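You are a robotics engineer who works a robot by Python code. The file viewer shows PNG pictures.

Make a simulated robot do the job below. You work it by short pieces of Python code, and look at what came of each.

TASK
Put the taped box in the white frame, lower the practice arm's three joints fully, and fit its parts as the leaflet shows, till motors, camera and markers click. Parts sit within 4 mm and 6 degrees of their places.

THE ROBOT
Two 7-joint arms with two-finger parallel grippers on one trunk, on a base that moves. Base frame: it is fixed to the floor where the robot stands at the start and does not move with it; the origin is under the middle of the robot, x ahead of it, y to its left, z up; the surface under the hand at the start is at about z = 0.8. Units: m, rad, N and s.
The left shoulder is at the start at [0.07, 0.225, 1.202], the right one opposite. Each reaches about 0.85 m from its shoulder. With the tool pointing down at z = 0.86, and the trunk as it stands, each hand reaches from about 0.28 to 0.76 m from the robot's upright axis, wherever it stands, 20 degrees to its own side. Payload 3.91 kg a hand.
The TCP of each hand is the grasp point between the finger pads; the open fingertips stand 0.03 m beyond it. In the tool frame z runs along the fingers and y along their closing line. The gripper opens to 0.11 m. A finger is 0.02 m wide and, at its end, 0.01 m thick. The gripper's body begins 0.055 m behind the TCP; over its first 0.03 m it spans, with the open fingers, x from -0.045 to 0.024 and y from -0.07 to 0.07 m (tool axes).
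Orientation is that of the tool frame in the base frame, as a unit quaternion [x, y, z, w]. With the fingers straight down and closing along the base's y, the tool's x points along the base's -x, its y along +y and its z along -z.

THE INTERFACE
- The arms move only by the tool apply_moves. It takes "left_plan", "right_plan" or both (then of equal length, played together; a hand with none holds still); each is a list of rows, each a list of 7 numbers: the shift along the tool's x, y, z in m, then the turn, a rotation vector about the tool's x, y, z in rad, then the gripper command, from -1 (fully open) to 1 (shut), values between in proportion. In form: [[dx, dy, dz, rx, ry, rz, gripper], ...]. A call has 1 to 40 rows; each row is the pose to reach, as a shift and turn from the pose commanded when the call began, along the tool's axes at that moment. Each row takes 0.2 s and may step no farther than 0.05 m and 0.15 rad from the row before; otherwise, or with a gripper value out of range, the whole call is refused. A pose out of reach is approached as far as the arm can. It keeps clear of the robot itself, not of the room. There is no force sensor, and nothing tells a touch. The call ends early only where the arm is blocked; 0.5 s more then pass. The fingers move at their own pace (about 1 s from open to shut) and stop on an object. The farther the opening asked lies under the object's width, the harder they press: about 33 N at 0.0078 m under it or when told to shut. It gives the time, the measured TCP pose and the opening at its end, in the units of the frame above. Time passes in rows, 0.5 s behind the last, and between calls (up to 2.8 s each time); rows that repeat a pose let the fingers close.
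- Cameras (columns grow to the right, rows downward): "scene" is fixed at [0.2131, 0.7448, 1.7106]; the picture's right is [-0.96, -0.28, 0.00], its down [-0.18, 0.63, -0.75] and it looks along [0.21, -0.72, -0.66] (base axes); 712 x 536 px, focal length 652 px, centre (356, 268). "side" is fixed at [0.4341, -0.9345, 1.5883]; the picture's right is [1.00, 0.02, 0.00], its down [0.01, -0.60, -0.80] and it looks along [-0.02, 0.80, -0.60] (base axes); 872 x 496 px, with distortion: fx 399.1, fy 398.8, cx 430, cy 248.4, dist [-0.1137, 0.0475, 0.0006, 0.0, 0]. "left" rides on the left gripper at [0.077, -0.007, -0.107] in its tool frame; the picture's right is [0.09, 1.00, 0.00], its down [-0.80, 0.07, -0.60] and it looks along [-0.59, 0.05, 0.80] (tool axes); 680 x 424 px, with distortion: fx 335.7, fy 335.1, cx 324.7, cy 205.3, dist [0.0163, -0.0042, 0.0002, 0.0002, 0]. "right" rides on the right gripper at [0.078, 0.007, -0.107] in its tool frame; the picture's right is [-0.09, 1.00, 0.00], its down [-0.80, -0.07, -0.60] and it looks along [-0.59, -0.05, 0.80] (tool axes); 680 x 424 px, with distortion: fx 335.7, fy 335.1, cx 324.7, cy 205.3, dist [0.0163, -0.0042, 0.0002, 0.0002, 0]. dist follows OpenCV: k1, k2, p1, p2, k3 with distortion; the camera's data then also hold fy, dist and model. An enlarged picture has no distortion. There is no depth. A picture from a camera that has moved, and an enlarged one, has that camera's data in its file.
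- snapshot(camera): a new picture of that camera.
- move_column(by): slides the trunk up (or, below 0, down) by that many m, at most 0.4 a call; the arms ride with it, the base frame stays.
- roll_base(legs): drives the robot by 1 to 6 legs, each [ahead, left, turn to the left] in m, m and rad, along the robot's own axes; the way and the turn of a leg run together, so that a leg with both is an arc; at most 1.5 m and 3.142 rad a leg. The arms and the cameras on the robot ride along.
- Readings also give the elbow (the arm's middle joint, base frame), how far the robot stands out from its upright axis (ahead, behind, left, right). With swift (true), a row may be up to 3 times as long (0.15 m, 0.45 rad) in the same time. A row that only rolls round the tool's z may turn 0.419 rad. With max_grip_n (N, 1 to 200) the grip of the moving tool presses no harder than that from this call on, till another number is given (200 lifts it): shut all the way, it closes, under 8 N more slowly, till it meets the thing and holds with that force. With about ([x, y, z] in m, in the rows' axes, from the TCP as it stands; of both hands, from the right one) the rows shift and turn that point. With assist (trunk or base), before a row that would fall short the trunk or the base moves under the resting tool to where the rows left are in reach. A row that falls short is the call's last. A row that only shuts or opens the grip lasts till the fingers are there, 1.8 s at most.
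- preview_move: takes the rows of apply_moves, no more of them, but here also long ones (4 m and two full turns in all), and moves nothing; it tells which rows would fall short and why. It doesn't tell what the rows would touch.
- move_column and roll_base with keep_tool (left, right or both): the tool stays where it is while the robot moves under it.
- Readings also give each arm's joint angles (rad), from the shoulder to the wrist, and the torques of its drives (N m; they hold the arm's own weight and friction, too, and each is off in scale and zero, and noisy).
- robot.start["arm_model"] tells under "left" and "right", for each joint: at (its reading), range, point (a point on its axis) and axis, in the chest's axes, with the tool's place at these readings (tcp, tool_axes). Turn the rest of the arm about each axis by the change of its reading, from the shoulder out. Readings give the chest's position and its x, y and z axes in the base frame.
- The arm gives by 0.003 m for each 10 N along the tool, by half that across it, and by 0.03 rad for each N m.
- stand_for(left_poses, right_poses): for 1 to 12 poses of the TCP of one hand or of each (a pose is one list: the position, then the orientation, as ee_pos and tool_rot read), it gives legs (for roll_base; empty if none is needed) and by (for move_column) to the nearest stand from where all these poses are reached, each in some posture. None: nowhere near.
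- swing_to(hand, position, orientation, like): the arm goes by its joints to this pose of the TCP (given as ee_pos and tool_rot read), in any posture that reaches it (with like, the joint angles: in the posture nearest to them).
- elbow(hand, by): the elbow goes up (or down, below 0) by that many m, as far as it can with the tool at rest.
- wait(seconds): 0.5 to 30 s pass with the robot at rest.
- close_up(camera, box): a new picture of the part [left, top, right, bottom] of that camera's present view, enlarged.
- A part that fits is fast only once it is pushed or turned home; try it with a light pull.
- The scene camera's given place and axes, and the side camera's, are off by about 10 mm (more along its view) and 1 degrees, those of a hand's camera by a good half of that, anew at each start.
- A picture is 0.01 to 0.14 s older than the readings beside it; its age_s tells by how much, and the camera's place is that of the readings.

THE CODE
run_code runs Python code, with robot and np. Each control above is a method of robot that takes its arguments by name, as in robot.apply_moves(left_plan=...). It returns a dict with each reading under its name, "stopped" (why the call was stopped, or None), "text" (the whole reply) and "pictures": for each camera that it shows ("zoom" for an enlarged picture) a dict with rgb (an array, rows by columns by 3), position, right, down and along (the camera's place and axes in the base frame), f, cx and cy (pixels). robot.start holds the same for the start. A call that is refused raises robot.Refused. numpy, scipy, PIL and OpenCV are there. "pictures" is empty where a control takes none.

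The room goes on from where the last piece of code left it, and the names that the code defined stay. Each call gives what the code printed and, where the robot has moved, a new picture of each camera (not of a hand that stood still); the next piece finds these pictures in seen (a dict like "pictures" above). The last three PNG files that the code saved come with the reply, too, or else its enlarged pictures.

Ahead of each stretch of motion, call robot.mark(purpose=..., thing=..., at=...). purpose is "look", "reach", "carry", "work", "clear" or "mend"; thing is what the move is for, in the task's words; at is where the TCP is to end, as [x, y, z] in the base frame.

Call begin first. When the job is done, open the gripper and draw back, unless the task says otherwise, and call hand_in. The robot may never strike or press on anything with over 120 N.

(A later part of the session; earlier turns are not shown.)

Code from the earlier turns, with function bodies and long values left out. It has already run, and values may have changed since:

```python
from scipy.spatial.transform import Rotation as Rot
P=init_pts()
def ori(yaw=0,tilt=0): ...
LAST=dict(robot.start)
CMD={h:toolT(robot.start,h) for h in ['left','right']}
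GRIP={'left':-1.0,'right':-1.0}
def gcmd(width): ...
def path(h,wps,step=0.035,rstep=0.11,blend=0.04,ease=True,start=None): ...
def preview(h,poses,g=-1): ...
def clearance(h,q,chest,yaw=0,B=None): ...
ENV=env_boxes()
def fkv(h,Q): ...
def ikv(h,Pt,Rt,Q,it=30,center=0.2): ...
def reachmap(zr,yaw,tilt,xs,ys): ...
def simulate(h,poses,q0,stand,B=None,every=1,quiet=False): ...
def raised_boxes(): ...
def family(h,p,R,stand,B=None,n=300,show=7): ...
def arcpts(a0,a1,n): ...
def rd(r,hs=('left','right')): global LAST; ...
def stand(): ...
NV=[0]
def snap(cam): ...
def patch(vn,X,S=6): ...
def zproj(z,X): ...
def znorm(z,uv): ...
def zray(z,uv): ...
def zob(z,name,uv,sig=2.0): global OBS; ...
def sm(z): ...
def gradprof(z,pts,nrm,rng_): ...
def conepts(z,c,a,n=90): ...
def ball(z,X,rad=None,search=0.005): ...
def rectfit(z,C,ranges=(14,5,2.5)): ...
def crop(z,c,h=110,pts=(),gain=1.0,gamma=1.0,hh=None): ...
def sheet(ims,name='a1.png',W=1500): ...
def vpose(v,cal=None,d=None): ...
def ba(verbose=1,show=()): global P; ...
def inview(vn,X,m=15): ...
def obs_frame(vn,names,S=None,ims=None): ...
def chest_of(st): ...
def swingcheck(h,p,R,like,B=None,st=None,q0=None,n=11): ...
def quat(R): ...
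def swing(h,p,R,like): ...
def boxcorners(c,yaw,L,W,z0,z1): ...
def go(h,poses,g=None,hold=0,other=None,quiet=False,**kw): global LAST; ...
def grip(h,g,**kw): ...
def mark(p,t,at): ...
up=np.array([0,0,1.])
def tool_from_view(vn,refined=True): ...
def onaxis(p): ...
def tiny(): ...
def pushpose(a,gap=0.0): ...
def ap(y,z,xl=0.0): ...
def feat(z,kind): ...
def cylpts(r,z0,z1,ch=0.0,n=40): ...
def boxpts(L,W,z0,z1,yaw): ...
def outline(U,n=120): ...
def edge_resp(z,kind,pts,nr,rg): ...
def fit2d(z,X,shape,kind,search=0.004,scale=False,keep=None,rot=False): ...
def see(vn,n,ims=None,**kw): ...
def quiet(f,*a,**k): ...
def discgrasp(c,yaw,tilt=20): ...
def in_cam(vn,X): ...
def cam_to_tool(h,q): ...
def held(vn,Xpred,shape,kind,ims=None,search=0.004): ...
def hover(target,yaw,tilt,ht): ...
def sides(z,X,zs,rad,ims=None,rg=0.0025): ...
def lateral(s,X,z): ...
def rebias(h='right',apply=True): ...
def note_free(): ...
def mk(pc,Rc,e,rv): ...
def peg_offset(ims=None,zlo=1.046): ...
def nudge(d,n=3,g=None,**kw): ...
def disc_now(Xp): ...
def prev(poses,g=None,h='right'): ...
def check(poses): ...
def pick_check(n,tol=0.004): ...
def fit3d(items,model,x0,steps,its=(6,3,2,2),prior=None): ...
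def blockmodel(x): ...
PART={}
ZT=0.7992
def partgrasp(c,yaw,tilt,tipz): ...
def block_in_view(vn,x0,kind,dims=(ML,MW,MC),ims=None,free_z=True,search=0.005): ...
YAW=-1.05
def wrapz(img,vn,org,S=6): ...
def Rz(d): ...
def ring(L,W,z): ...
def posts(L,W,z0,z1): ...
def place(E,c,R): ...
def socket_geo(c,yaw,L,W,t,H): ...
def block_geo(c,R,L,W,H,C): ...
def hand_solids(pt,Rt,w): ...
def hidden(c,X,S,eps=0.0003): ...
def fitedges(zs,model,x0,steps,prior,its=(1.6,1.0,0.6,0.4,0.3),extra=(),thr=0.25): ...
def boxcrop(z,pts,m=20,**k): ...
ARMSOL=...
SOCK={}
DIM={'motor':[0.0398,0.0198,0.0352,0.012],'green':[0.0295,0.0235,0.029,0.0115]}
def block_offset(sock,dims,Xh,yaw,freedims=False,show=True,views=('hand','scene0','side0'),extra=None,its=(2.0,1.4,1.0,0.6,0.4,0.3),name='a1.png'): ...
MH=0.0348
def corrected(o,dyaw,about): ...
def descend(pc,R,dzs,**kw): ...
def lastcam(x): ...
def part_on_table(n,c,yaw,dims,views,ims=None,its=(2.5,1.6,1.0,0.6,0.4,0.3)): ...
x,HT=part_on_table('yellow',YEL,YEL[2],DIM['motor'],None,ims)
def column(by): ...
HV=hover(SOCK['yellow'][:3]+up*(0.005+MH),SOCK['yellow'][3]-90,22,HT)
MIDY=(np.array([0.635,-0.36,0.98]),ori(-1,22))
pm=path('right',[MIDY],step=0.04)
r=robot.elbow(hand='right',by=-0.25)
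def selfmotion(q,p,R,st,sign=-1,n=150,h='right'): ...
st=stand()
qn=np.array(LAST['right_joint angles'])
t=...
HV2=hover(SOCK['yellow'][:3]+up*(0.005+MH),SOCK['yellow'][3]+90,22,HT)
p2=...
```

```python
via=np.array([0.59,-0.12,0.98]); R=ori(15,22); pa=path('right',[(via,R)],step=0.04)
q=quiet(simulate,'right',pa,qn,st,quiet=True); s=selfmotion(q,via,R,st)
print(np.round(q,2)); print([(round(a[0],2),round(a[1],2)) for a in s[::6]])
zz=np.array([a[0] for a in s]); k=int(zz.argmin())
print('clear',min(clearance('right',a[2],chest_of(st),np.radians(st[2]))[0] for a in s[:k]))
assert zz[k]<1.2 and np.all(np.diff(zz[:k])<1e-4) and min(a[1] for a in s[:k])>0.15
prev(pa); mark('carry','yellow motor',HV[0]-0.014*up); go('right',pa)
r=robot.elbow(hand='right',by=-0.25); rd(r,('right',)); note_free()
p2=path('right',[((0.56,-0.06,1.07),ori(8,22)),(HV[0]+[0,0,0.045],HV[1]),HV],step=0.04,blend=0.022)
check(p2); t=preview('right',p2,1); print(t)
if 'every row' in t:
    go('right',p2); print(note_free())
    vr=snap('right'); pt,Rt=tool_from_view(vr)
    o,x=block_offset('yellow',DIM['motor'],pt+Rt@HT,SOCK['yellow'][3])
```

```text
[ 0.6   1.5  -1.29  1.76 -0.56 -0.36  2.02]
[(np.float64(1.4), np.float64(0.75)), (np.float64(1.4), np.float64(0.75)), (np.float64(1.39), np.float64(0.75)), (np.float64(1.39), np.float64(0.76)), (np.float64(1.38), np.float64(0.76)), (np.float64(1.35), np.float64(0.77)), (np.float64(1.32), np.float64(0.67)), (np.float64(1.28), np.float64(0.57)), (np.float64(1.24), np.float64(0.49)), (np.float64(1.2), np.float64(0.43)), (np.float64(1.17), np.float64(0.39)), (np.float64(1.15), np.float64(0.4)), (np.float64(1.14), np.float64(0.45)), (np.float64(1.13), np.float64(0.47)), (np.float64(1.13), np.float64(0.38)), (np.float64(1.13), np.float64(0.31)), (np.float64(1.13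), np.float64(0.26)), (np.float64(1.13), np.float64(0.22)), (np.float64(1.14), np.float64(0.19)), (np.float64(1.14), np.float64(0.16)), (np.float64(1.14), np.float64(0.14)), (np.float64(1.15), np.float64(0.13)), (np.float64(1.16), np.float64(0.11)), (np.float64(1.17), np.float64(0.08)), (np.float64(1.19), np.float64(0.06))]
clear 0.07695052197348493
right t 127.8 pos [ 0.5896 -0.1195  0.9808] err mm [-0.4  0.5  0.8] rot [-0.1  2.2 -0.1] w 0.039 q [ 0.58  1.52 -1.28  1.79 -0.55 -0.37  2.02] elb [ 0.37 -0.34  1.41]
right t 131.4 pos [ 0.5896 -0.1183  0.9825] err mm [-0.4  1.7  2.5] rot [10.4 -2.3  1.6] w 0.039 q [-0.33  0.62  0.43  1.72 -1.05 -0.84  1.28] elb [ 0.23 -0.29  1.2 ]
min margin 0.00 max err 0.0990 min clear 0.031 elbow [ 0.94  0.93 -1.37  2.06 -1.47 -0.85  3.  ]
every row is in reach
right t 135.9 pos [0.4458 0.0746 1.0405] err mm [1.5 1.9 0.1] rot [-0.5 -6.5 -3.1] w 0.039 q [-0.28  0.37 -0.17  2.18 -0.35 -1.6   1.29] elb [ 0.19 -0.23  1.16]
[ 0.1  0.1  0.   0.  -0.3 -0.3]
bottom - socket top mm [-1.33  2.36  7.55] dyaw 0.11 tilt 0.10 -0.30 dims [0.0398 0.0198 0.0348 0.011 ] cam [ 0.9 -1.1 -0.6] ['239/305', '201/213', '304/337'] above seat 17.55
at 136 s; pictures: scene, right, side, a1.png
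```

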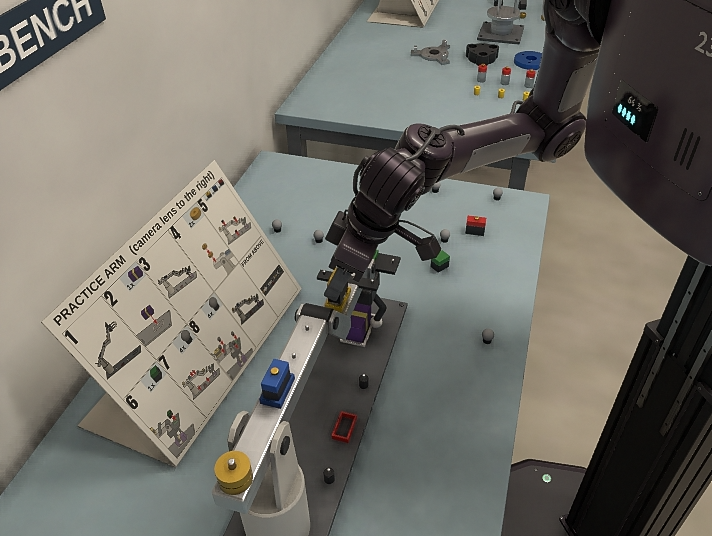

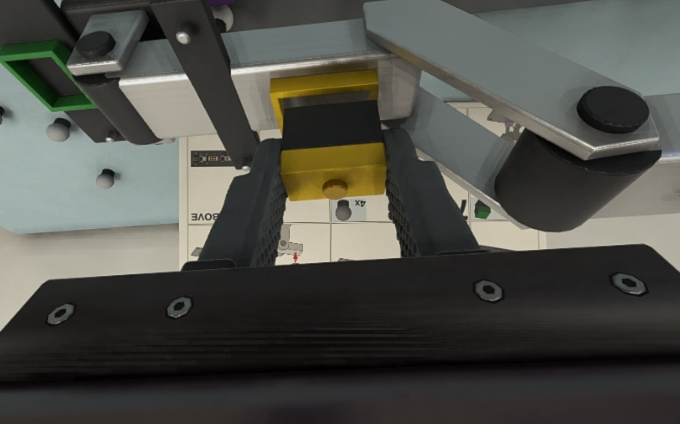

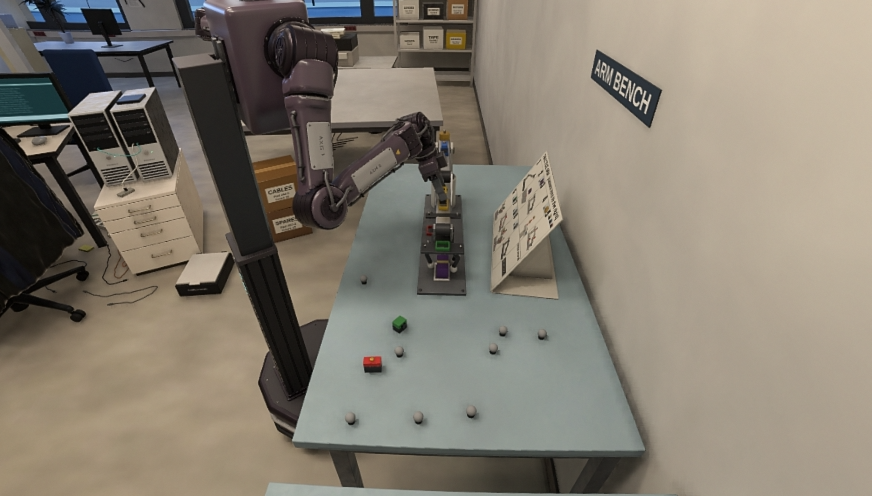

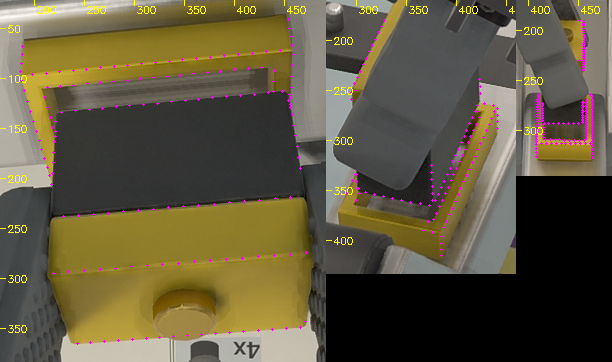

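```python
def seat_block(sock,dims,o,x,thing,pull=0.0032,push=0.007,**kw):
    sk=SOCK[sock]; dy=lambda x:(x[3]-sk[3]+90)%180-90
    for k in range(3):
        if np.abs(o[:2]).max()<(0.0011 if k==0 else 0.0008) and abs(dy(x))<1: break
        pc,R=corrected(o,dy(x),x[:3]); dz=max(0.0003,o[2]-0.0028); p0=CMD['right'][0]
        go('right',[(p0+(pc-p0)*s-up*dz*t,R) for s,t in [(.6,.35),(1,.7),(1,1)]],quiet=True)
        o,x=block_offset(sock,dims,x[:3]-[o[0],o[1],dz],sk[3],show=False,**kw)
    else: raise RuntimeError('not lined up')
    pc,R=corrected(o,dy(x),x[:3]); dz=o[2]+0.004
    descend(pc,R,[max(0.0003,(o[2]-0.002)*.5),max(0.0006,o[2]-0.0015),o[2]+0.001,dz],quiet=True)
    o,x=block_offset(sock,dims,x[:3]-[o[0],o[1],dz],sk[3],**kw)
    if o[2]>-0.002: raise RuntimeError('did not enter')
    pc,R=corrected(o*0.7,0,x[:3]); gap=o[2]+0.0092
    mark('work',thing,pc-gap*up)
    r=descend(pc,R,[gap*.4,gap*.8,gap+push*.2,gap+push*.5,gap+push*.8,gap+push]); S=(pc-gap*up,R)
    o2,x2=block_offset(sock,dims,sk[:3]+up*(dims[2]-0.009),sk[3],show=False,**kw)
    r=descend(*S,[0.003,0.0,-pull*.6,-pull])
    o3,x3=block_offset(sock,dims,x2[:3],sk[3],**kw); print('rise under pull mm %.2f'%(1000*(o3-o2)[2]))
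    return o3,x3,S
o3,x3,SEAT=seat_block('yellow',DIM['motor'],o,x,'yellow motor',pull=0.0028)
```

```text
bottom - socket top mm [-0.26 -1.01  1.98] dyaw 0.06 tilt -0.06 -0.31 dims [0.0398 0.0198 0.0348 0.011 ] cam [ 1.  -0.8 -2.3] ['248/295', '182/206', '282/310'] above seat 11.98
bottom - socket top mm [-0.33 -0.14  1.02] dyaw 0.42 tilt 0.43 0.36 dims [0.0398 0.0198 0.0348 0.011 ] cam [ 0.2 -0.5  1.3] ['252/342', '162/209', '268/292'] above seat 11.02
bottom - socket top mm [ 0.46 -0.26 -2.81] dyaw -0.48 tilt -0.20 -0.53 dims [0.0398 0.0198 0.0348 0.011 ] cam [ 2.   0.4 -2.6] ['210/253', '155/161', '259/282'] above seat 7.19
right t 139.9 pos [0.4459 0.0722 1.0254] err mm [-0.1  0.3  8.5] rot [-0.7 -8.1 -2.6] w 0.0391 q [-0.27  0.41 -0.19  2.14 -0.34 -1.55  1.33] elb [ 0.19 -0.23  1.16]
bottom - socket top mm [ 0.32 -0.18 -8.81] dyaw -0.50 tilt 0.22 -0.71 dims [0.0398 0.0198 0.0348 0.011 ] cam [ 1.1 -0.1 -1.3] ['204/230', '101/108', '207/239'] above seat 1.19
right t 140.9 pos [0.4459 0.0722 1.0254] err mm [-0.1  0.3 -1.3] rot [-0.7 -6.2 -2.6] w 0.039 q [-0.28  0.41 -0.19  2.15 -0.34 -1.55  1.33] elb [ 0.19 -0.24  1.16]
bottom - socket top mm [ 0.27 -0.06 -8.79] dyaw -0.49 tilt 0.14 -0.56 dims [0.0398 0.0198 0.0348 0.011 ] cam [ 1.1 -0.1 -1.3] ['205/230', '101/110', '210/239'] above seat 1.21
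rise under pull mm 0.02
at 141 s; pictures: scene, right, side, a1.png
```

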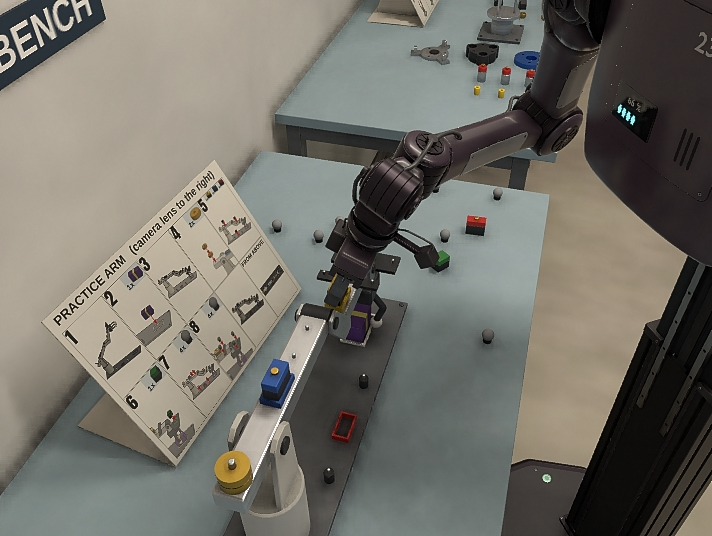

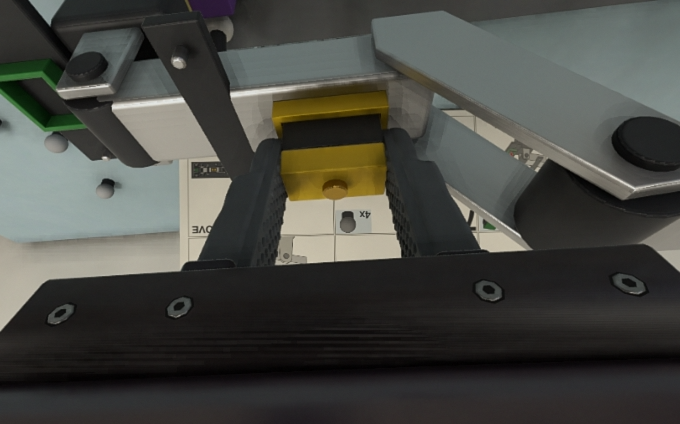

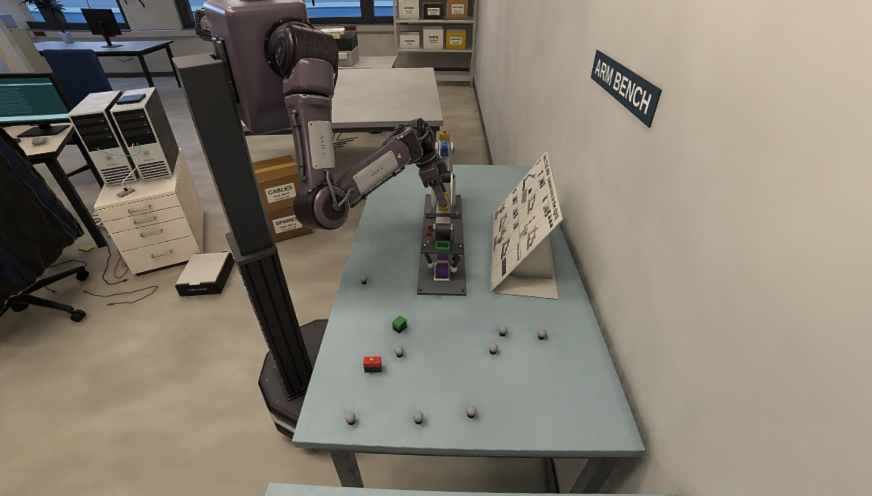

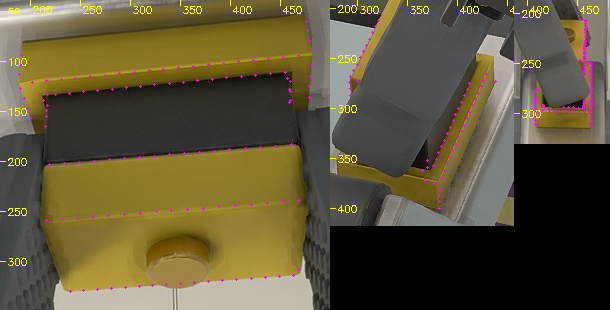

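```python
mark('work','yellow motor',SEAT[0]+0.004*up)
r=descend(*SEAT,[-0.0042]); o4,x4=block_offset('yellow',DIM['motor'],x3[:3],SOCK['yellow'][3],show=False); print('rise',1000*(o4-o3)[2]); c3=lastcam(x4)
assert (o4-o3)[2]<0.0004
mark('clear','yellow motor',CMD['right'][0]+0.06*up)
r=grip('right',gcmd(0.052))
o5,x5=block_offset('yellow',DIM['motor'],x3[:3],SOCK['yellow'][3],show=False); print('hand sprang by mm',np.round(1000*(lastcam(x5)-c3),2)); tiny()
xr=PART['red']; st=stand()
for yw in (xr[2]-90,xr[2]+90):
    print('red',yw); family('right',*partgrasp(xr,yw,26,ZT+0.019),st,ENV)
print('socket'); family('right',*partgrasp(SOCK['red'],-1,26,0.83),st,ENV)
```

```text
right t 141.4 pos [0.446  0.0722 1.0254] err mm [-0.   0.3 -2.7] rot [-0.7 -6.2 -2.6] w 0.039 q [-0.28  0.41 -0.19  2.15 -0.34 -1.55  1.33] elb [ 0.19 -0.24  1.16]
bottom - socket top mm [ 0.26 -0.14 -8.79] dyaw -0.50 tilt 0.19 -0.52 dims [0.0398 0.0198 0.0348 0.011 ] cam [ 1.  -0.1 -1.3] ['204/230', '103/110', '210/240'] above seat 1.21
rise -0.0022469293774474153
right t 142.4 pos [0.4465 0.0717 1.0299] err mm [ 0.5 -0.2  1.8] rot [-2.6 -6.1 -3. ] w 0.0524 q [-0.28  0.4  -0.18  2.15 -0.34 -1.56  1.32] elb [ 0.19 -0.23  1.16]
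bottom - socket top mm [ 0.18  0.07 -8.8 ] dyaw -0.71 tilt 0.10 -0.41 dims [0.0398 0.0198 0.0348 0.011 ] cam [ 1.6 -0.3 -0.6] ['289/317', '116/125', '196/223'] above seat 1.20
hand sprang by mm [ 0.66 -0.58  3.06]
red -87.14274915747983
    [ 0.43  1.38 -2.    1.7  -0.35 -0.65 -2.34] m 0.56 elb [ 0.36 -0.33  1.36] cl 0.085 table
    [ 0.31  1.39 -1.86  1.7  -0.36 -0.65 -2.36] m 0.64 elb [ 0.35 -0.34  1.36] cl 0.085 table
    [-0.06  1.4  -1.45  1.7  -0.37 -0.67 -2.43] m 0.57 elb [ 0.34 -0.35  1.36] cl 0.085 table
    [-0.57  1.36 -0.87  1.7  -0.39 -0.7  -2.55] m 0.46 elb [ 0.31 -0.36  1.36] cl 0.085 table
    [-0.96  1.23 -0.37  1.7  -0.41 -0.74 -2.73] m 0.19 elb [ 0.27 -0.38  1.36] cl 0.085 table
    [-0.96  0.13  0.48  1.71 -0.07 -0.99  1.95] m 0.19 elb [ 0.01 -0.28  1.25] cl 0.085 table
    [-0.84 -0.07  0.61  1.71  0.09 -0.99  1.57] m 0.32 elb [-0.01 -0.22  1.22] cl 0.085 table
    [ 2.87  1.75  1.93  1.7  -0.38 -0.68 -2.48] m 0.10 elb [ 0.33 -0.35  1.36] cl 0.085 table
    [ 2.6   1.77  2.24  1.7  -0.39 -0.69 -2.54] m 0.33 elb [ 0.31 -0.36  1.36] cl 0.085 table
    [ 0.85 -0.01  2.52  1.71  0.22 -0.56 -0.8 ] m 0.05 elb [0.35 0.01 1.22] cl 0.085 table
red 92.85725084252017
    [ 0.24  1.2  -2.51  1.07  1.02  0.3   1.03] m 0.06 elb [ 0.34 -0.32  1.31] cl 0.085 table
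    [-0.05  1.3  -2.    1.14  0.8   0.44  0.85] m 0.56 elb [ 0.32 -0.35  1.34] cl 0.085 table
    [-0.34  1.33 -1.59  1.17  0.65  0.51  0.72] m 0.81 elb [ 0.31 -0.36  1.35] cl 0.085 table
    [-0.42  1.33 -1.48  1.18  0.62  0.52  0.69] m 0.74 elb [ 0.31 -0.36  1.35] cl 0.085 table
    [-0.8   1.31 -0.95  1.21  0.42  0.58  0.53] m 0.35 elb [ 0.29 -0.37  1.36] cl 0.085 table
    [-1.07  1.24 -0.5   1.23  0.17  0.61  0.34] m 0.08 elb [ 0.26 -0.38  1.37] cl 0.085 table
    [-0.98  0.69  0.47  1.06 -1.04  0.28 -0.63] m 0.17 elb [ 0.14 -0.37  1.29] cl 0.085 table
    [-0.9   0.6   0.63  1.   -1.19  0.12 -0.77] m 0.26 elb [ 0.13 -0.36  1.27] cl 0.085 table
    [-0.68  0.43  1.05  0.87 -1.43 -0.35 -1.03] m 0.03 elb [ 0.12 -0.31  1.22] cl 0.085 table
    [2.87 1.81 1.46 1.16 0.69 0.5  0.75] m 0.09 elb [ 0.31 -0.36  1.35] cl 0.085 table
    [ 0.06  0.08  1.96  1.24 -0.03 -1.73 -2.91] m 0.09 elb [ 0.2  -0.13  1.13] cl 0.085 table
    [2.52 1.81 1.94 1.2  0.52 0.55 0.61] m 0.45 elb [ 0.3  -0.37  1.36] cl 0.085 table
    [ 0.07  0.1   2.05  1.22 -0.39 -1.74 -2.63] m 0.27 elb [ 0.21 -0.14  1.14] cl 0.085 table
    [2.46 1.81 2.03 1.2  0.49 0.56 0.59] m 0.51 elb [ 0.29 -0.37  1.36] cl 0.085 table
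socket
    [ 1.3   0.01 -2.53  1.37 -0.83 -0.49 -2.56] m 0.04 elb [0.4  0.07 1.34] cl 0.019 elbow
    [ 1.2   0.15 -2.31  1.35 -0.9  -0.63 -2.76] m 0.24 elb [0.41 0.03 1.31] cl 0.019 elbow
    [ 0.68  0.45 -1.5   1.38 -0.75 -1.11  2.7 ] m 0.30 elb [ 0.38 -0.1   1.22] cl 0.019 elbow
    [ 0.44  0.47 -1.24  1.43 -0.39 -1.23  2.17] m 0.78 elb [ 0.34 -0.13  1.19] cl 0.019 elbow
    [ 0.15  0.34 -0.99  1.43  0.4  -1.23  1.24] m 0.75 elb [ 0.27 -0.14  1.15] cl 0.019 elbow
    [-0.13 -0.32 -0.26  1.35  0.91 -0.69 -0.01] m 0.08 elb [ 0.1  -0.04  1.15] cl 0.019 elbow
    [-0.1  -0.16 -0.43  1.35  0.92 -0.82  0.18] m 0.24 elb [ 0.13 -0.07  1.14] cl 0.019 elbow
at 142 s; pictures: scene, right, side, t.png
```

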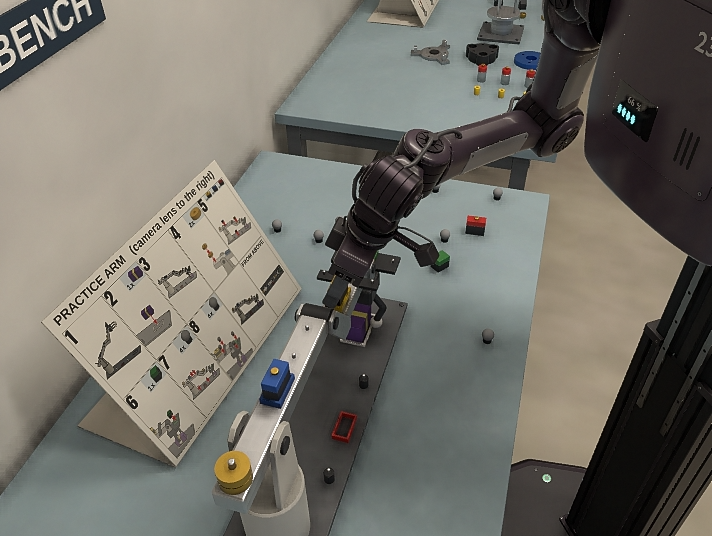

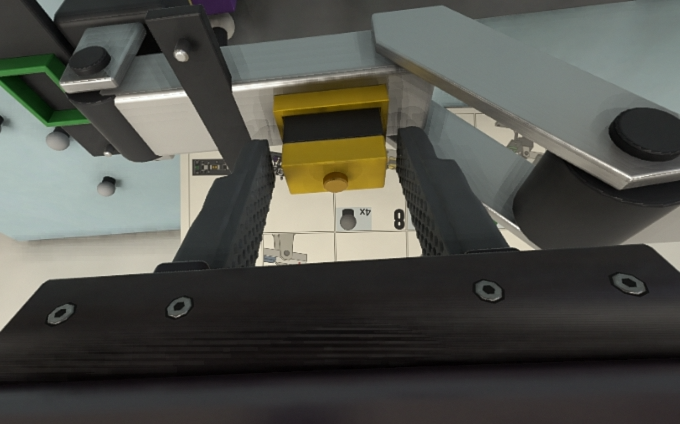

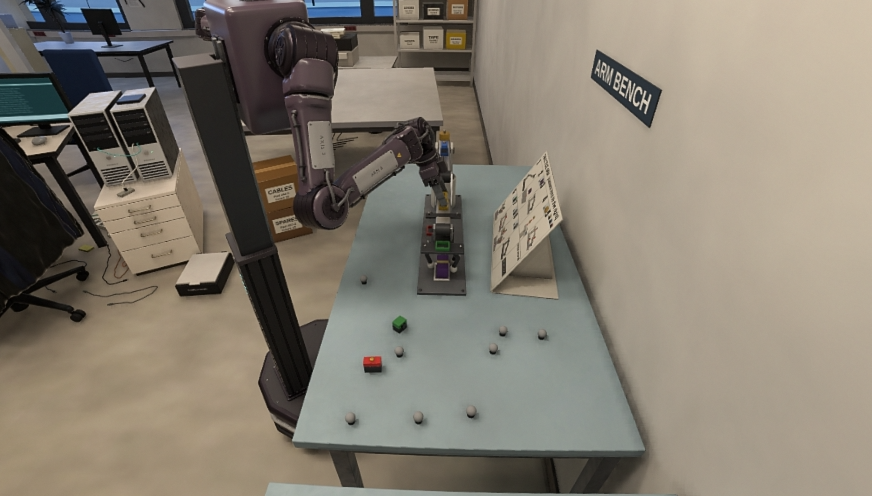

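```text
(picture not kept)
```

```python
def rows_from(h,poses,grips):
    p0,Rc=CMD[h]; rows=[]; last=np.zeros(3)
    for (p,R),g in zip(poses,grips):
        rv=Rot.from_matrix(Rc.T@R).as_rotvec(); n=np.linalg.norm(rv)
        if n>1e-6:
            alt=rv-2*np.pi*rv/n
            if np.linalg.norm(alt-last)<np.linalg.norm(rv-last): rv=alt
        last=rv; rows.append([*map(float,Rc.T@(p-p0)),*map(float,rv),float(g)])
    return rows
def chain(*ps):
    al=[x for p in ps for x in p]; k=int(np.ceil(len(al)/38)); sel=al[::-1][::k][::-1]
    return preview('right',sel,GRIP['right'])
ENV+= [('bluemotor',ap(0.302,1.06),np.array([0.014,0.024,0.023]),np.eye(3)),('yelmotor',ap(0.0726,1.0),np.array([0.014,0.024,0.019]),np.eye(3)),('weights',ap(0.424,1.06),np.array([0.02,0.02,0.018]),np.eye(3))]
p0,R=CMD['right']
G=partgrasp(xr,xr[2]-90,26,ZT+0.0195); PRE=(G[0]+[0,0.012,0.05],G[1])
pa=path('right',[(p0+[-0.015,0,0.045],R),((0.34,0.02,1.06),ori(-10,22)),((0.31,-0.2,0.97),ori(-55,24)),PRE,G],step=0.04,blend=0.025)
HVr=hover(SOCK['red'][:3]+up*(0.005+MH),SOCK['red'][3]-90,26,np.array([-0.004,0,0.015]))
def red_carry(G,HV): return path('right',[(G[0]+[0,0.01,0.06],G[1]),((0.29,-0.1,0.92),ori(-25,26)),((0.33,0.13,0.91),HV[1]),(HV[0]+[0,0,0.03],HV[1]),HV],step=0.04,blend=0.02,start=G)
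pb=red_carry(G,HVr)
check(pa); check(pa+pb); t1=preview('right',pa,-1); t2=chain(pa,pb); print(len(pa),t1,'|',t2)
if 'every' in t1 and 'every' in t2:
    mark('reach','red motor',G[0]); go('right',pa,[gcmd(0.052)]*4+[gcmd(0.06)]*(len(pa)-4)); print(note_free())
    ims=[]; x,HT=part_on_table('red',xr,xr[2],DIM['motor'],None,ims); sheet(ims)
```

```text
min margin 0.00 max err 0.0495 min clear 0.041 elbow [-0.84 -0.07  0.62  1.71  0.09 -0.99  1.57]
min margin 0.00 max err 0.0495 min clear 0.006 elbow [-0.04  0.03 -0.65  1.4   0.93 -1.01  0.4 ]
19 every row is in reach | every row is in reach
right t 147.7 pos [ 0.2889 -0.3602  0.8462] err mm [-0.4  0.5  0.5] rot [0.2 0.4 2.3] w 0.0604 q [-0.8  -0.13  0.67  1.72  0.13 -0.99  1.46] elb [-0.01 -0.2   1.21]
[-0.   0.   0.  -0.   0.1  0. ]
red seen at [ 0.2872 -0.3715  0.835   2.8123] ['209/228'] in tool [-0.0045 -0.0003  0.0165]
at 148 s; pictures: scene, right, side, a1.png
```

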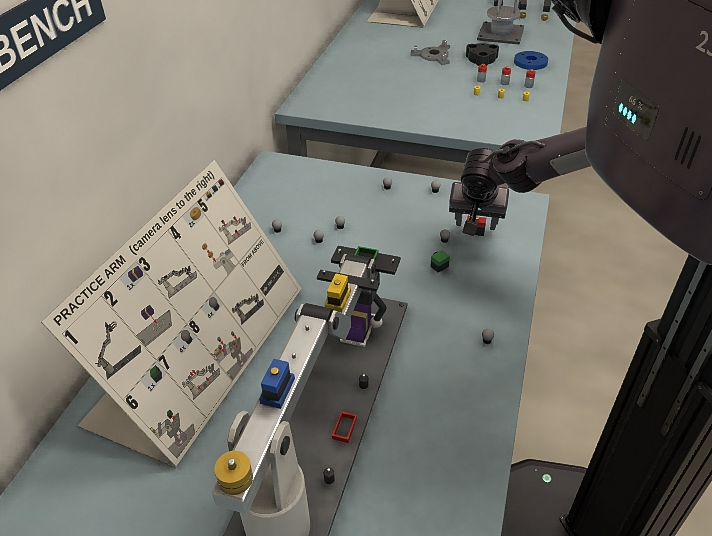

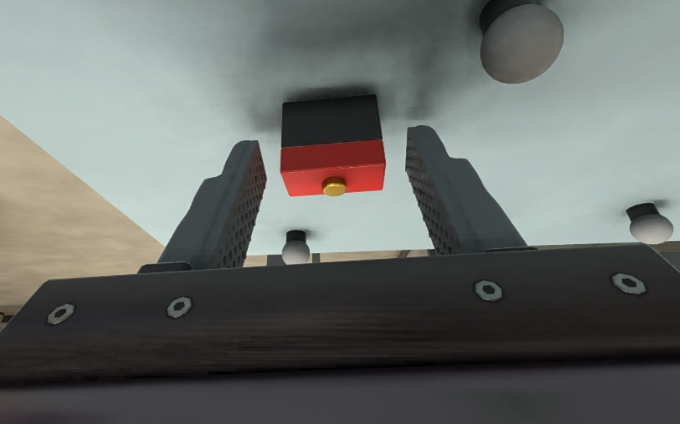

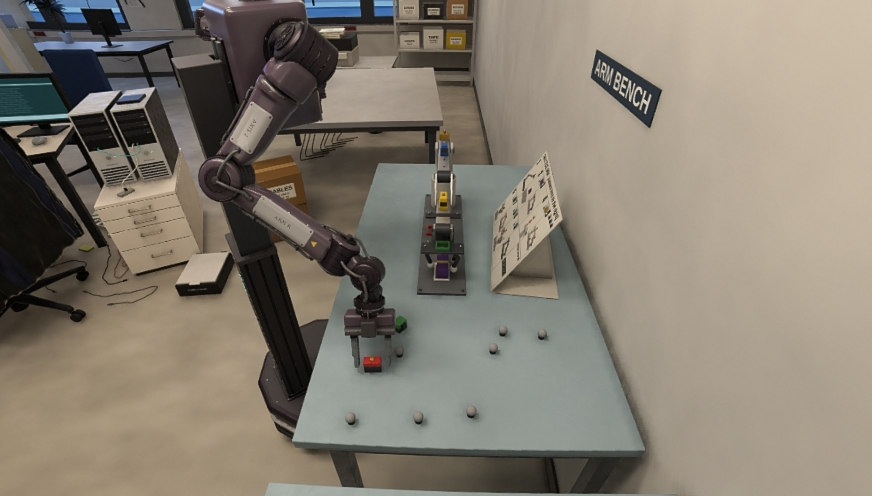

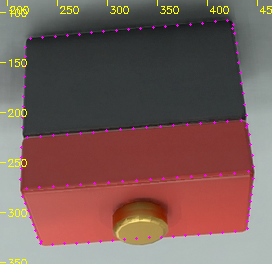

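```python
HT[1]=0
r=grip('right',1); assert 0.036<r['right_grip_width']<0.042
HV=hover(SOCK['red'][:3]+up*(0.005+MH),SOCK['red'][3]-90,26,HT)
G=CMD['right']
pb=path('right',[(G[0]+[0,0.01,0.06],G[1]),((0.29,-0.1,0.92),ori(-25,26)),((0.33,0.14,0.905),HV[1]),(HV[0]+[0,0,0.022],HV[1]),HV],step=0.038,blend=0.018)
prev(pb); mark('carry','red motor',HV[0]-0.014*up); go('right',pb); print(note_free())
vr=snap('right'); pt,Rt=tool_from_view(vr)
ARMSOL+=[(ap(0.295,1.028),np.array([0.018,0.15,0.016]),Rz(YAW)),(ap(-0.077,0.935),np.array([0.058,0.02,0.004]),Rz(YAW)),(ap(0.023,0.976),np.array([0.05,0.008,0.003]),Rz(YAW)),(ap(0.135,1.0),np.array([0.027,0.04,0.04]),Rz(YAW))]
o,x=block_offset('red',DIM['motor'],pt+Rt@HT,SOCK['red'][3])
```

```text
right t 148.9 pos [ 0.2885 -0.3603  0.8465] err mm [-0.7  0.4  0.8] rot [-6.   2.3 -1.1] w 0.0389 q [-0.8  -0.13  0.66  1.73  0.14 -0.99  1.45] elb [-0.01 -0.2   1.21]
right t 153.8 pos [0.4069 0.1825 0.8714] err mm [ 1.8 -0.6  0.6] rot [ 2.1 -2.2 -1.8] w 0.0389 q [-0.12 -0.14 -0.48  1.42  0.99 -0.87  0.14] elb [ 0.13 -0.07  1.13]
[ 0.1 -0.   0.   0.1 -0.2 -0.2]
bottom - socket top mm [-1.53 -0.18  5.22] dyaw 0.03 tilt 0.20 0.76 dims [0.0398 0.0198 0.0348 0.011 ] cam [ 0.4 -0.6  0.6] ['310/354', '170/192', '135/156'] above seat 14.44
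at 154 s; pictures: scene, right, side, a1.png
```

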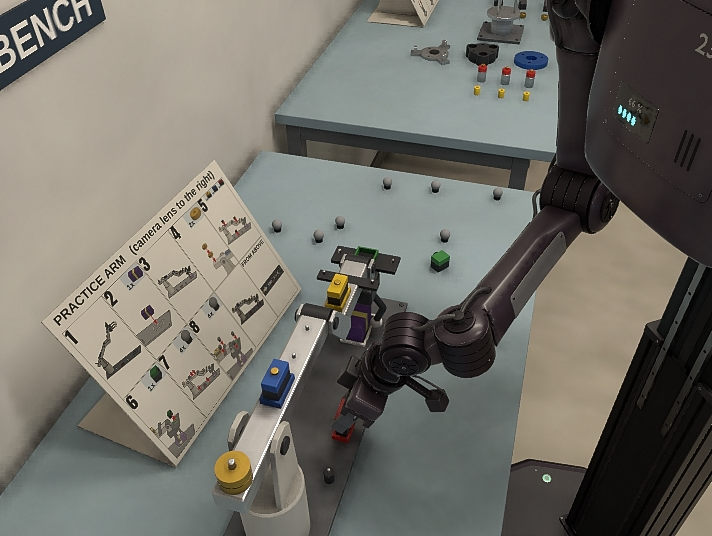

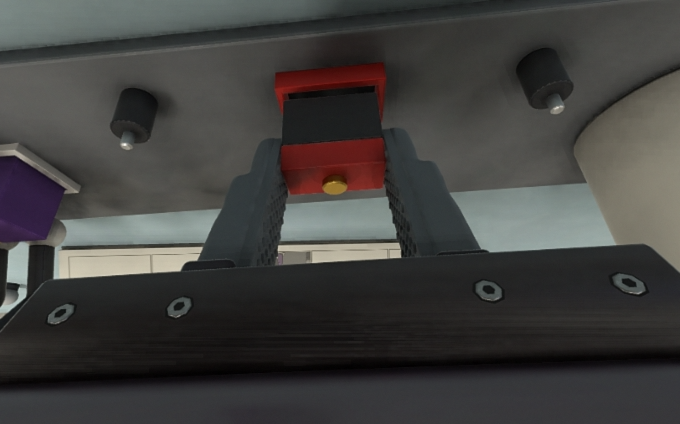

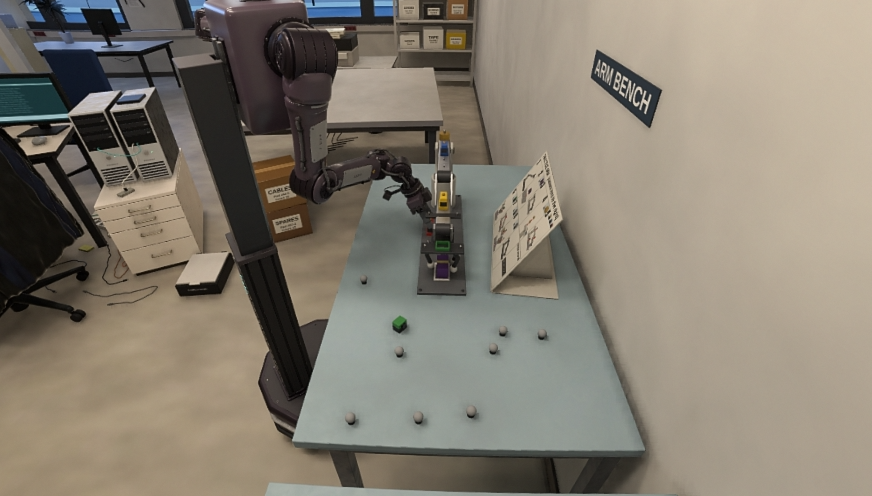

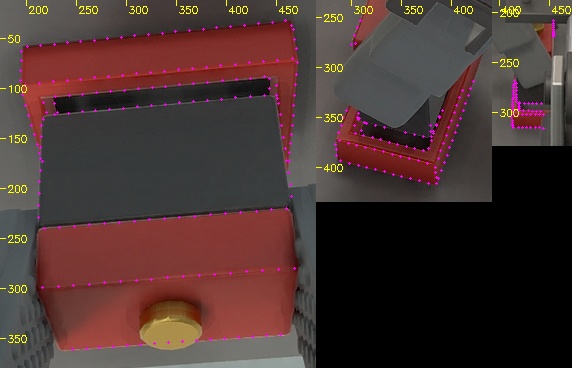

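```python
vr='right%d'%NV[0]; ims=[]
for n in ['pR','pL']: b=see(vr,n,ims,search=0.002,scale=True,add=False); print('   vs socket mm',np.round(b['d']-(zproj(b['z'],P[n]+x[10:13])-zproj(b['z'],P[n]))[0]/b['ppm']*1000,2))
z1=b['z']; sheet([crop(b['z'],(340,212),150,b['pts'],gamma=0.6,hh=200)]+ims,'a2.png')
o3,x3,SEAT=seat_block('red',DIM['motor'],o,x,'red motor',pull=0.0038)
```

```text
right39 pR d mm [-0.55  1.36] k -0.018 inl 0.89 
   vs socket mm [-0.13  0.57]
  right39 pL d mm [-0.29  1.65] k -0.013 inl 0.90 
   vs socket mm [0.3  0.83]
bottom - socket top mm [-0.72  0.52  2.48] dyaw 0.04 tilt 0.16 0.96 dims [0.0398 0.0198 0.0348 0.011 ] cam [ 0.9 -1.3  0.2] ['295/352', '168/188', '120/145'] above seat 11.71
bottom - socket top mm [-0.27 -0.31 -3.37] dyaw 0.35 tilt 0.34 0.83 dims [0.0398 0.0198 0.0348 0.011 ] cam [ 1.8  1.1 -0.7] ['244/297', '89/105', '129/142'] above seat 5.85
right t 157.3 pos [0.4078 0.1834 0.8572] err mm [0.1 0.4 8.1] rot [-3.4 -2.  -3.7] w 0.0389 q [-0.09 -0.12 -0.49  1.36  0.94 -0.87  0.24] elb [ 0.14 -0.08  1.13]
bottom - socket top mm [-0.3   0.12 -8.61] dyaw 0.23 tilt 0.14 0.32 dims [0.0398 0.0198 0.0348 0.011 ] cam [ 1.7  0.8 -0.2] ['221/280', '64/68', '94/105'] above seat 0.61
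right t 158.2 pos [0.4079 0.1834 0.8572] err mm [ 0.2  0.4 -2.7] rot [-3.9 -0.1 -1.7] w 0.0389 q [-0.1  -0.11 -0.5   1.37  0.94 -0.87  0.23] elb [ 0.14 -0.08  1.13]
bottom - socket top mm [-0.22  0.11 -8.69] dyaw 0.21 tilt 0.19 0.38 dims [0.0398 0.0198 0.0348 0.011 ] cam [ 0.9 -0.8 -0. ] ['218/280', '70/77', '75/86'] above seat 0.54
rise under pull mm -0.07
at 158 s; pictures: scene, right, side, a2.png, a1.png
```

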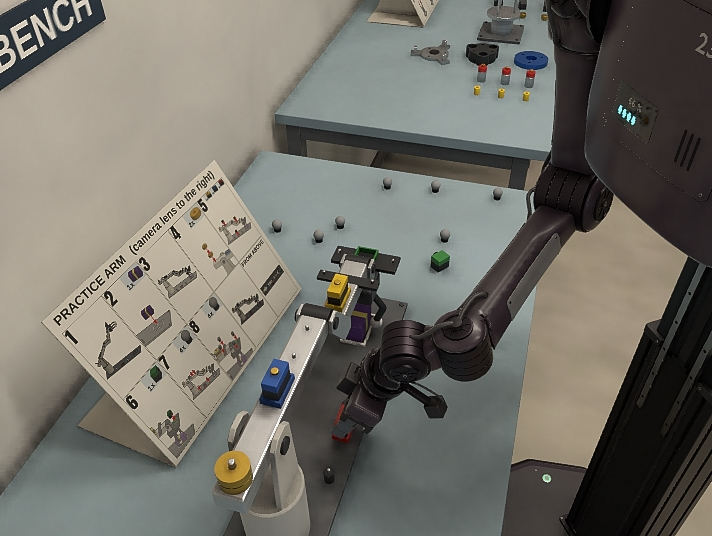

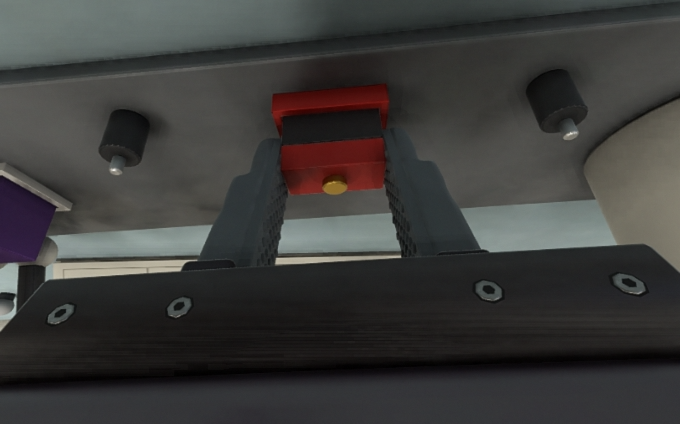

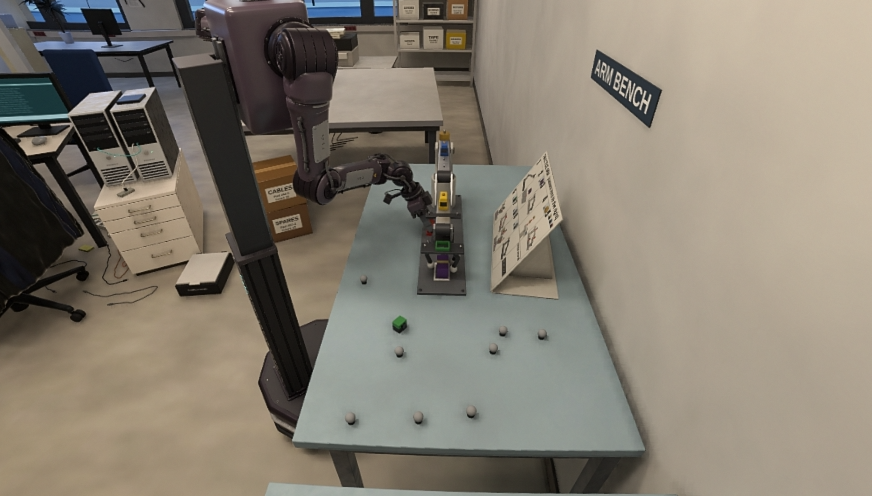

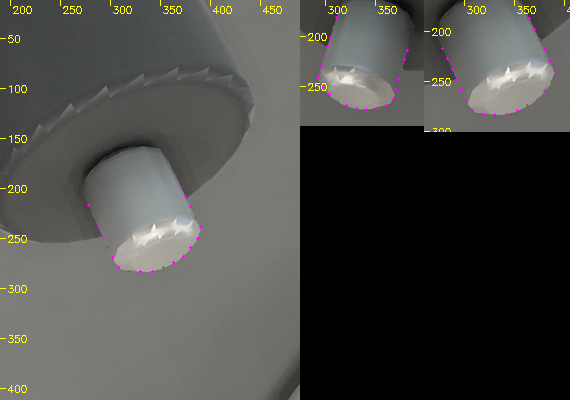

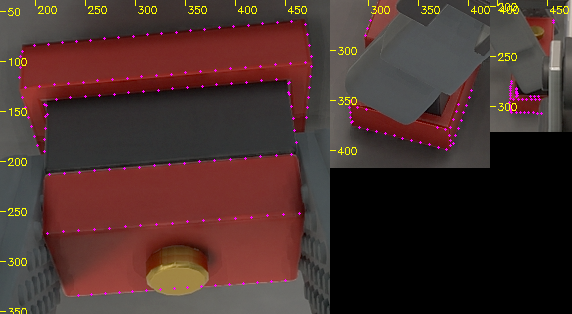

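```python
xg=PART['green']; GH=0.029; DIM['green']=[0.0297,0.0237,GH,0.011]
ims=[]; zs=[patch(v,[*xg[:2],0.815]) for v in ('scene0','side0')]
xx,inl,dbg=fitedges(zs,lambda x,z:block_geo(x[:3],Rz(x[3]),*x[4:]),[*xg[:2],ZT+GH,xg[2],*DIM['green']],[.001]*3+[1]+[.001]*4,[.2]*8); print(xx,inl)
DIM['green']=list(xx[4:]); GH=xx[6]; xg=np.array([xx[0],xx[1],xx[3]])
p0,R=CMD['right']; TG=10
G=partgrasp(xg,xg[2]-90,TG,ZT+0.015); PRE=(G[0]+[-0.006,0.004,0.05],G[1])
pa=path('right',[(p0+[-0.03,0,0.04],R),((0.31,0.1,0.92),ori(-5,22)),((0.30,-0.12,0.93),ori(-25,14)),PRE,G],step=0.038,blend=0.02)
def green_carry(G,HV): return path('right',[(G[0]+[0,0,0.07],G[1]),((0.39,-0.18,1.03),ori(-65,TG)),(HV[0]+[0,0,0.045],HV[1]),HV],step=0.036,blend=0.02,start=G)
HVg=hover(SOCK['green'][:3]+up*(0.005+GH),SOCK['green'][3]-90,TG,np.array([-0.002,0,0.016])); pb=green_carry(G,HVg)
check(pa+pb); t1=preview('right',pa,-1); t2=chain(pa,pb); print(len(pa),t1,'|',t2)
if 'every' in t1 and 'every' in t2:
    mark('clear','red motor',p0+[-0.03,0,0.04]); r=grip('right',gcmd(0.054))
    mark('reach','camera',G[0]); go('right',pa,gcmd(0.054)); print(note_free())
    x,HT=part_on_table('green',xg,xg[2],DIM['green'],None,ims); sheet(ims)
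```

```text
[ 0.3426 -0.2418  0.8284 52.7316  0.0293  0.0234  0.0292  0.0115] ['238/241', '212/241']
min margin 0.00 max err 0.0274 min clear 0.019 elbow [-0.32  0.04  0.32  2.05 -0.12 -1.81  2.02]
16 every row is in reach | right hand would fall short: row 22, 23, 24, 25, 26, 27, 28, 29 (row 22: joint 5, 7 at its end (1 is at the shoulder); short by 0.017 m and 0.052 rad; another posture of the arm reaches the last pose; with assist the robot looks for a place from which the rows are in reach)
at 158 s; pictures: scene, side, 516_zoom.png, 517_zoom.png
```

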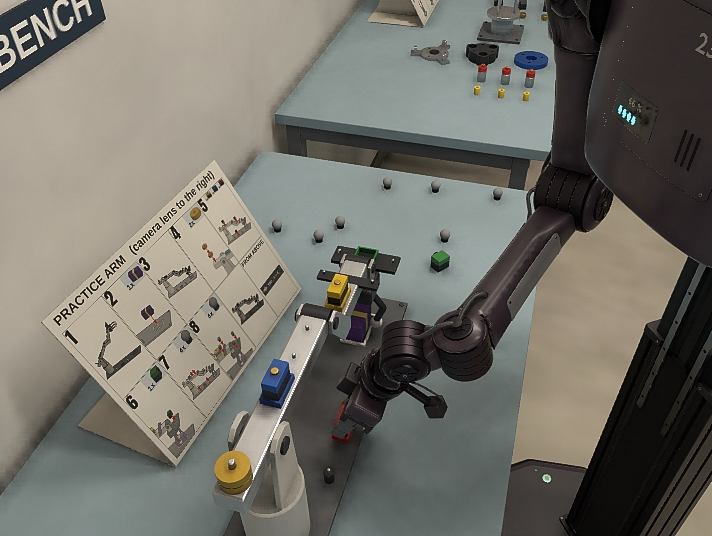

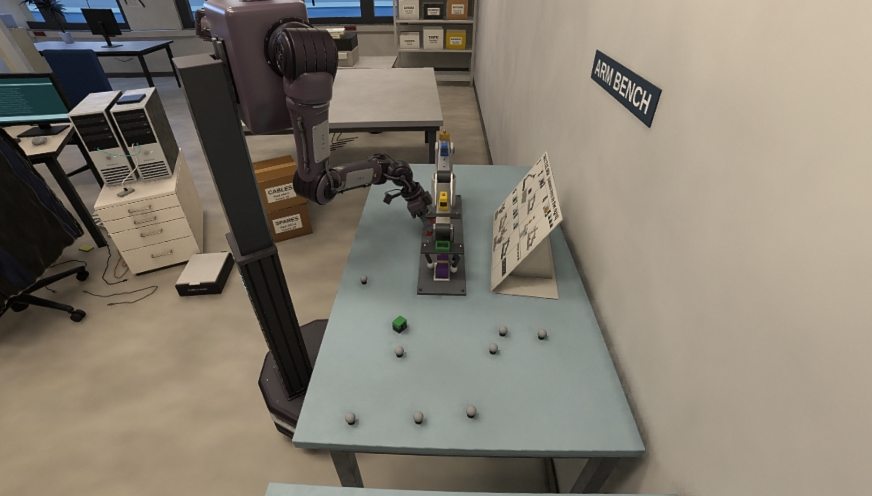

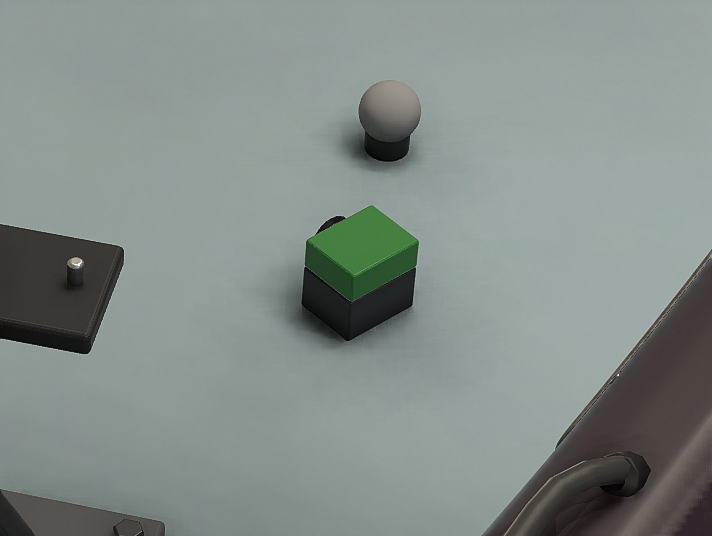

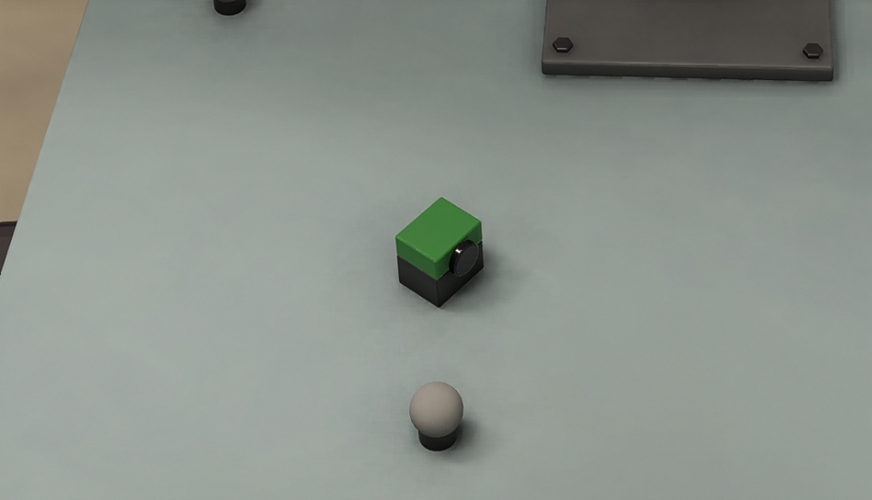

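```python
OPT={}
for y0,y1 in [(-90,-90),(90,90)]:
  for TG in [0,10,20]:
    for wide in [0,1]:
        G=partgrasp(xg,xg[2]+y0,TG,ZT+0.015); PRE=(G[0]-G[1][:,2]*0.02+0.03*up,G[1]); ya=xg[2]+y0
        pa=path('right',[(p0+[-0.03,0,0.04],R),((0.31,0.1,0.92),ori(0.1*ya,22)),((0.30,-0.12,0.93),ori(0.65*ya,14)),PRE,G],step=0.038,rstep=0.13,blend=0.02)
        HVg=hover(SOCK['green'][:3]+up*(0.005+GH),SOCK['green'][3]+y1,TG,np.array([-0.002,0,0.016]))
        pb=path('right',[(G[0]+[0,0,0.06],G[1]),((0.39,-0.18,1.02) if not wide else (0.45,-0.2,0.99),ori(ya-30,TG)),(HVg[0]+[0,-0.005,0.04],HVg[1]),HVg],step=0.036,blend=0.018,start=G)
        t=chain(pa,pb); OPT[(y0,TG,wide)]=(G,pa,pb); print(y0,TG,wide,len(pa),len(pb),t[:110])
tiny()
```

```text
-90 0 0 16 13 right hand would fall short: row 22, 23, 24, 25, 26, 27, 28, 29 (row 22: joint 5, 7 at its end (1 is at the sh
-90 0 1 16 13 right hand would fall short: row 23, 24, 25, 26, 27, 28, 29 (row 23: joint 5, 7 at its end (1 is at the should
-90 10 0 16 13 right hand would fall short: row 22, 23, 24, 25, 26, 27, 28, 29 (row 22: joint 5, 7 at its end (1 is at the sh
-90 10 1 16 13 right hand would fall short: row 23, 24, 25, 26, 27, 28, 29 (row 23: joint 5, 7 at its end (1 is at the should
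-90 20 0 16 13 every row is in reach
-90 20 1 16 13 every row is in reach
90 0 0 25 13 every row is in reach
90 0 1 25 13 every row is in reach
90 10 0 24 13 every row is in reach
90 10 1 24 13 every row is in reach
90 20 0 24 13 every row is in reach
90 20 1 24 13 every row is in reach
at 158 s; pictures: scene, side, t.png
```

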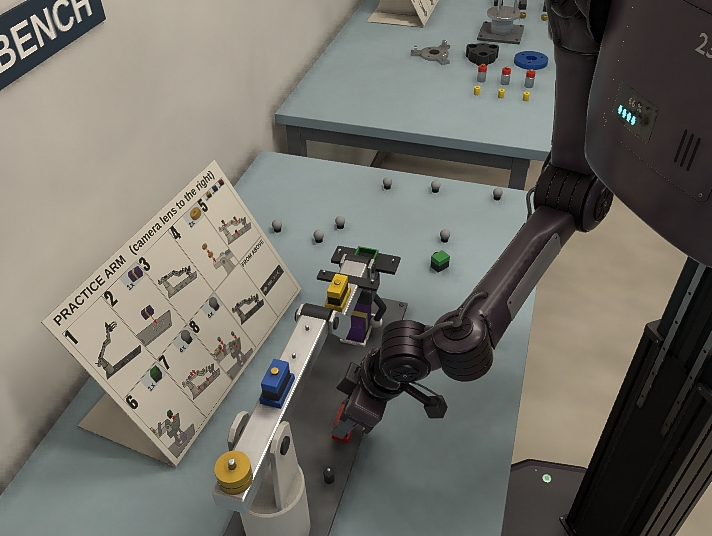

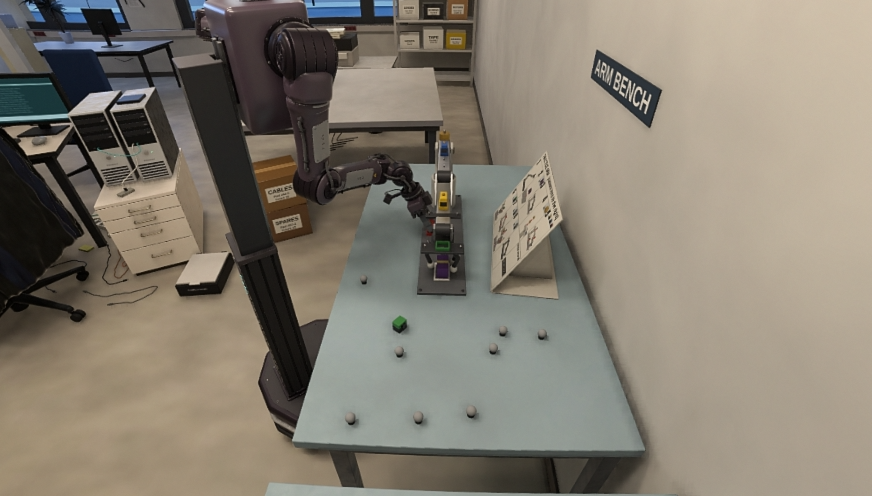

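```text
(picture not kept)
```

```python
TG=10; G,pa,pb=OPT[(90,10,0)]; check(pa)
mark('clear','red motor',p0+[-0.03,0,0.04]); r=grip('right',gcmd(0.054))
mark('reach','camera',G[0]); go('right',pa,gcmd(0.054)); print(note_free())
ims=[]; x,HT=part_on_table('green',xg,xg[2],DIM['green'],None,ims); sheet(ims)
```

```text
min margin 0.00 max err 0.0264 min clear 0.019 elbow [-0.85  0.72  0.31  1.57 -1.   -0.42 -0.94]
right t 159.4 pos [0.4079 0.1831 0.8594] err mm [ 0.2  0.1 -0.5] rot [-5.4 -0.1 -4.1] w 0.054 q [-0.1  -0.11 -0.5   1.37  0.95 -0.87  0.23] elb [ 0.14 -0.08  1.13]
right t 165.3 pos [ 0.3442 -0.2449  0.8443] err mm [-1.5 -0.8  0.6] rot [ 2.3  0.1 -1.5] w 0.054 q [-0.87  0.71  0.32  1.59 -0.99 -0.42 -0.94] elb [ 0.16 -0.36  1.27]
[-0.1 -0.   0.   0.   0.1 -0. ]
green seen at [ 0.3421 -0.2409  0.8289 52.283 ] ['155/190'] in tool [-0.0008 -0.0012  0.0163]
at 165 s; pictures: scene, right, side, a1.png
```

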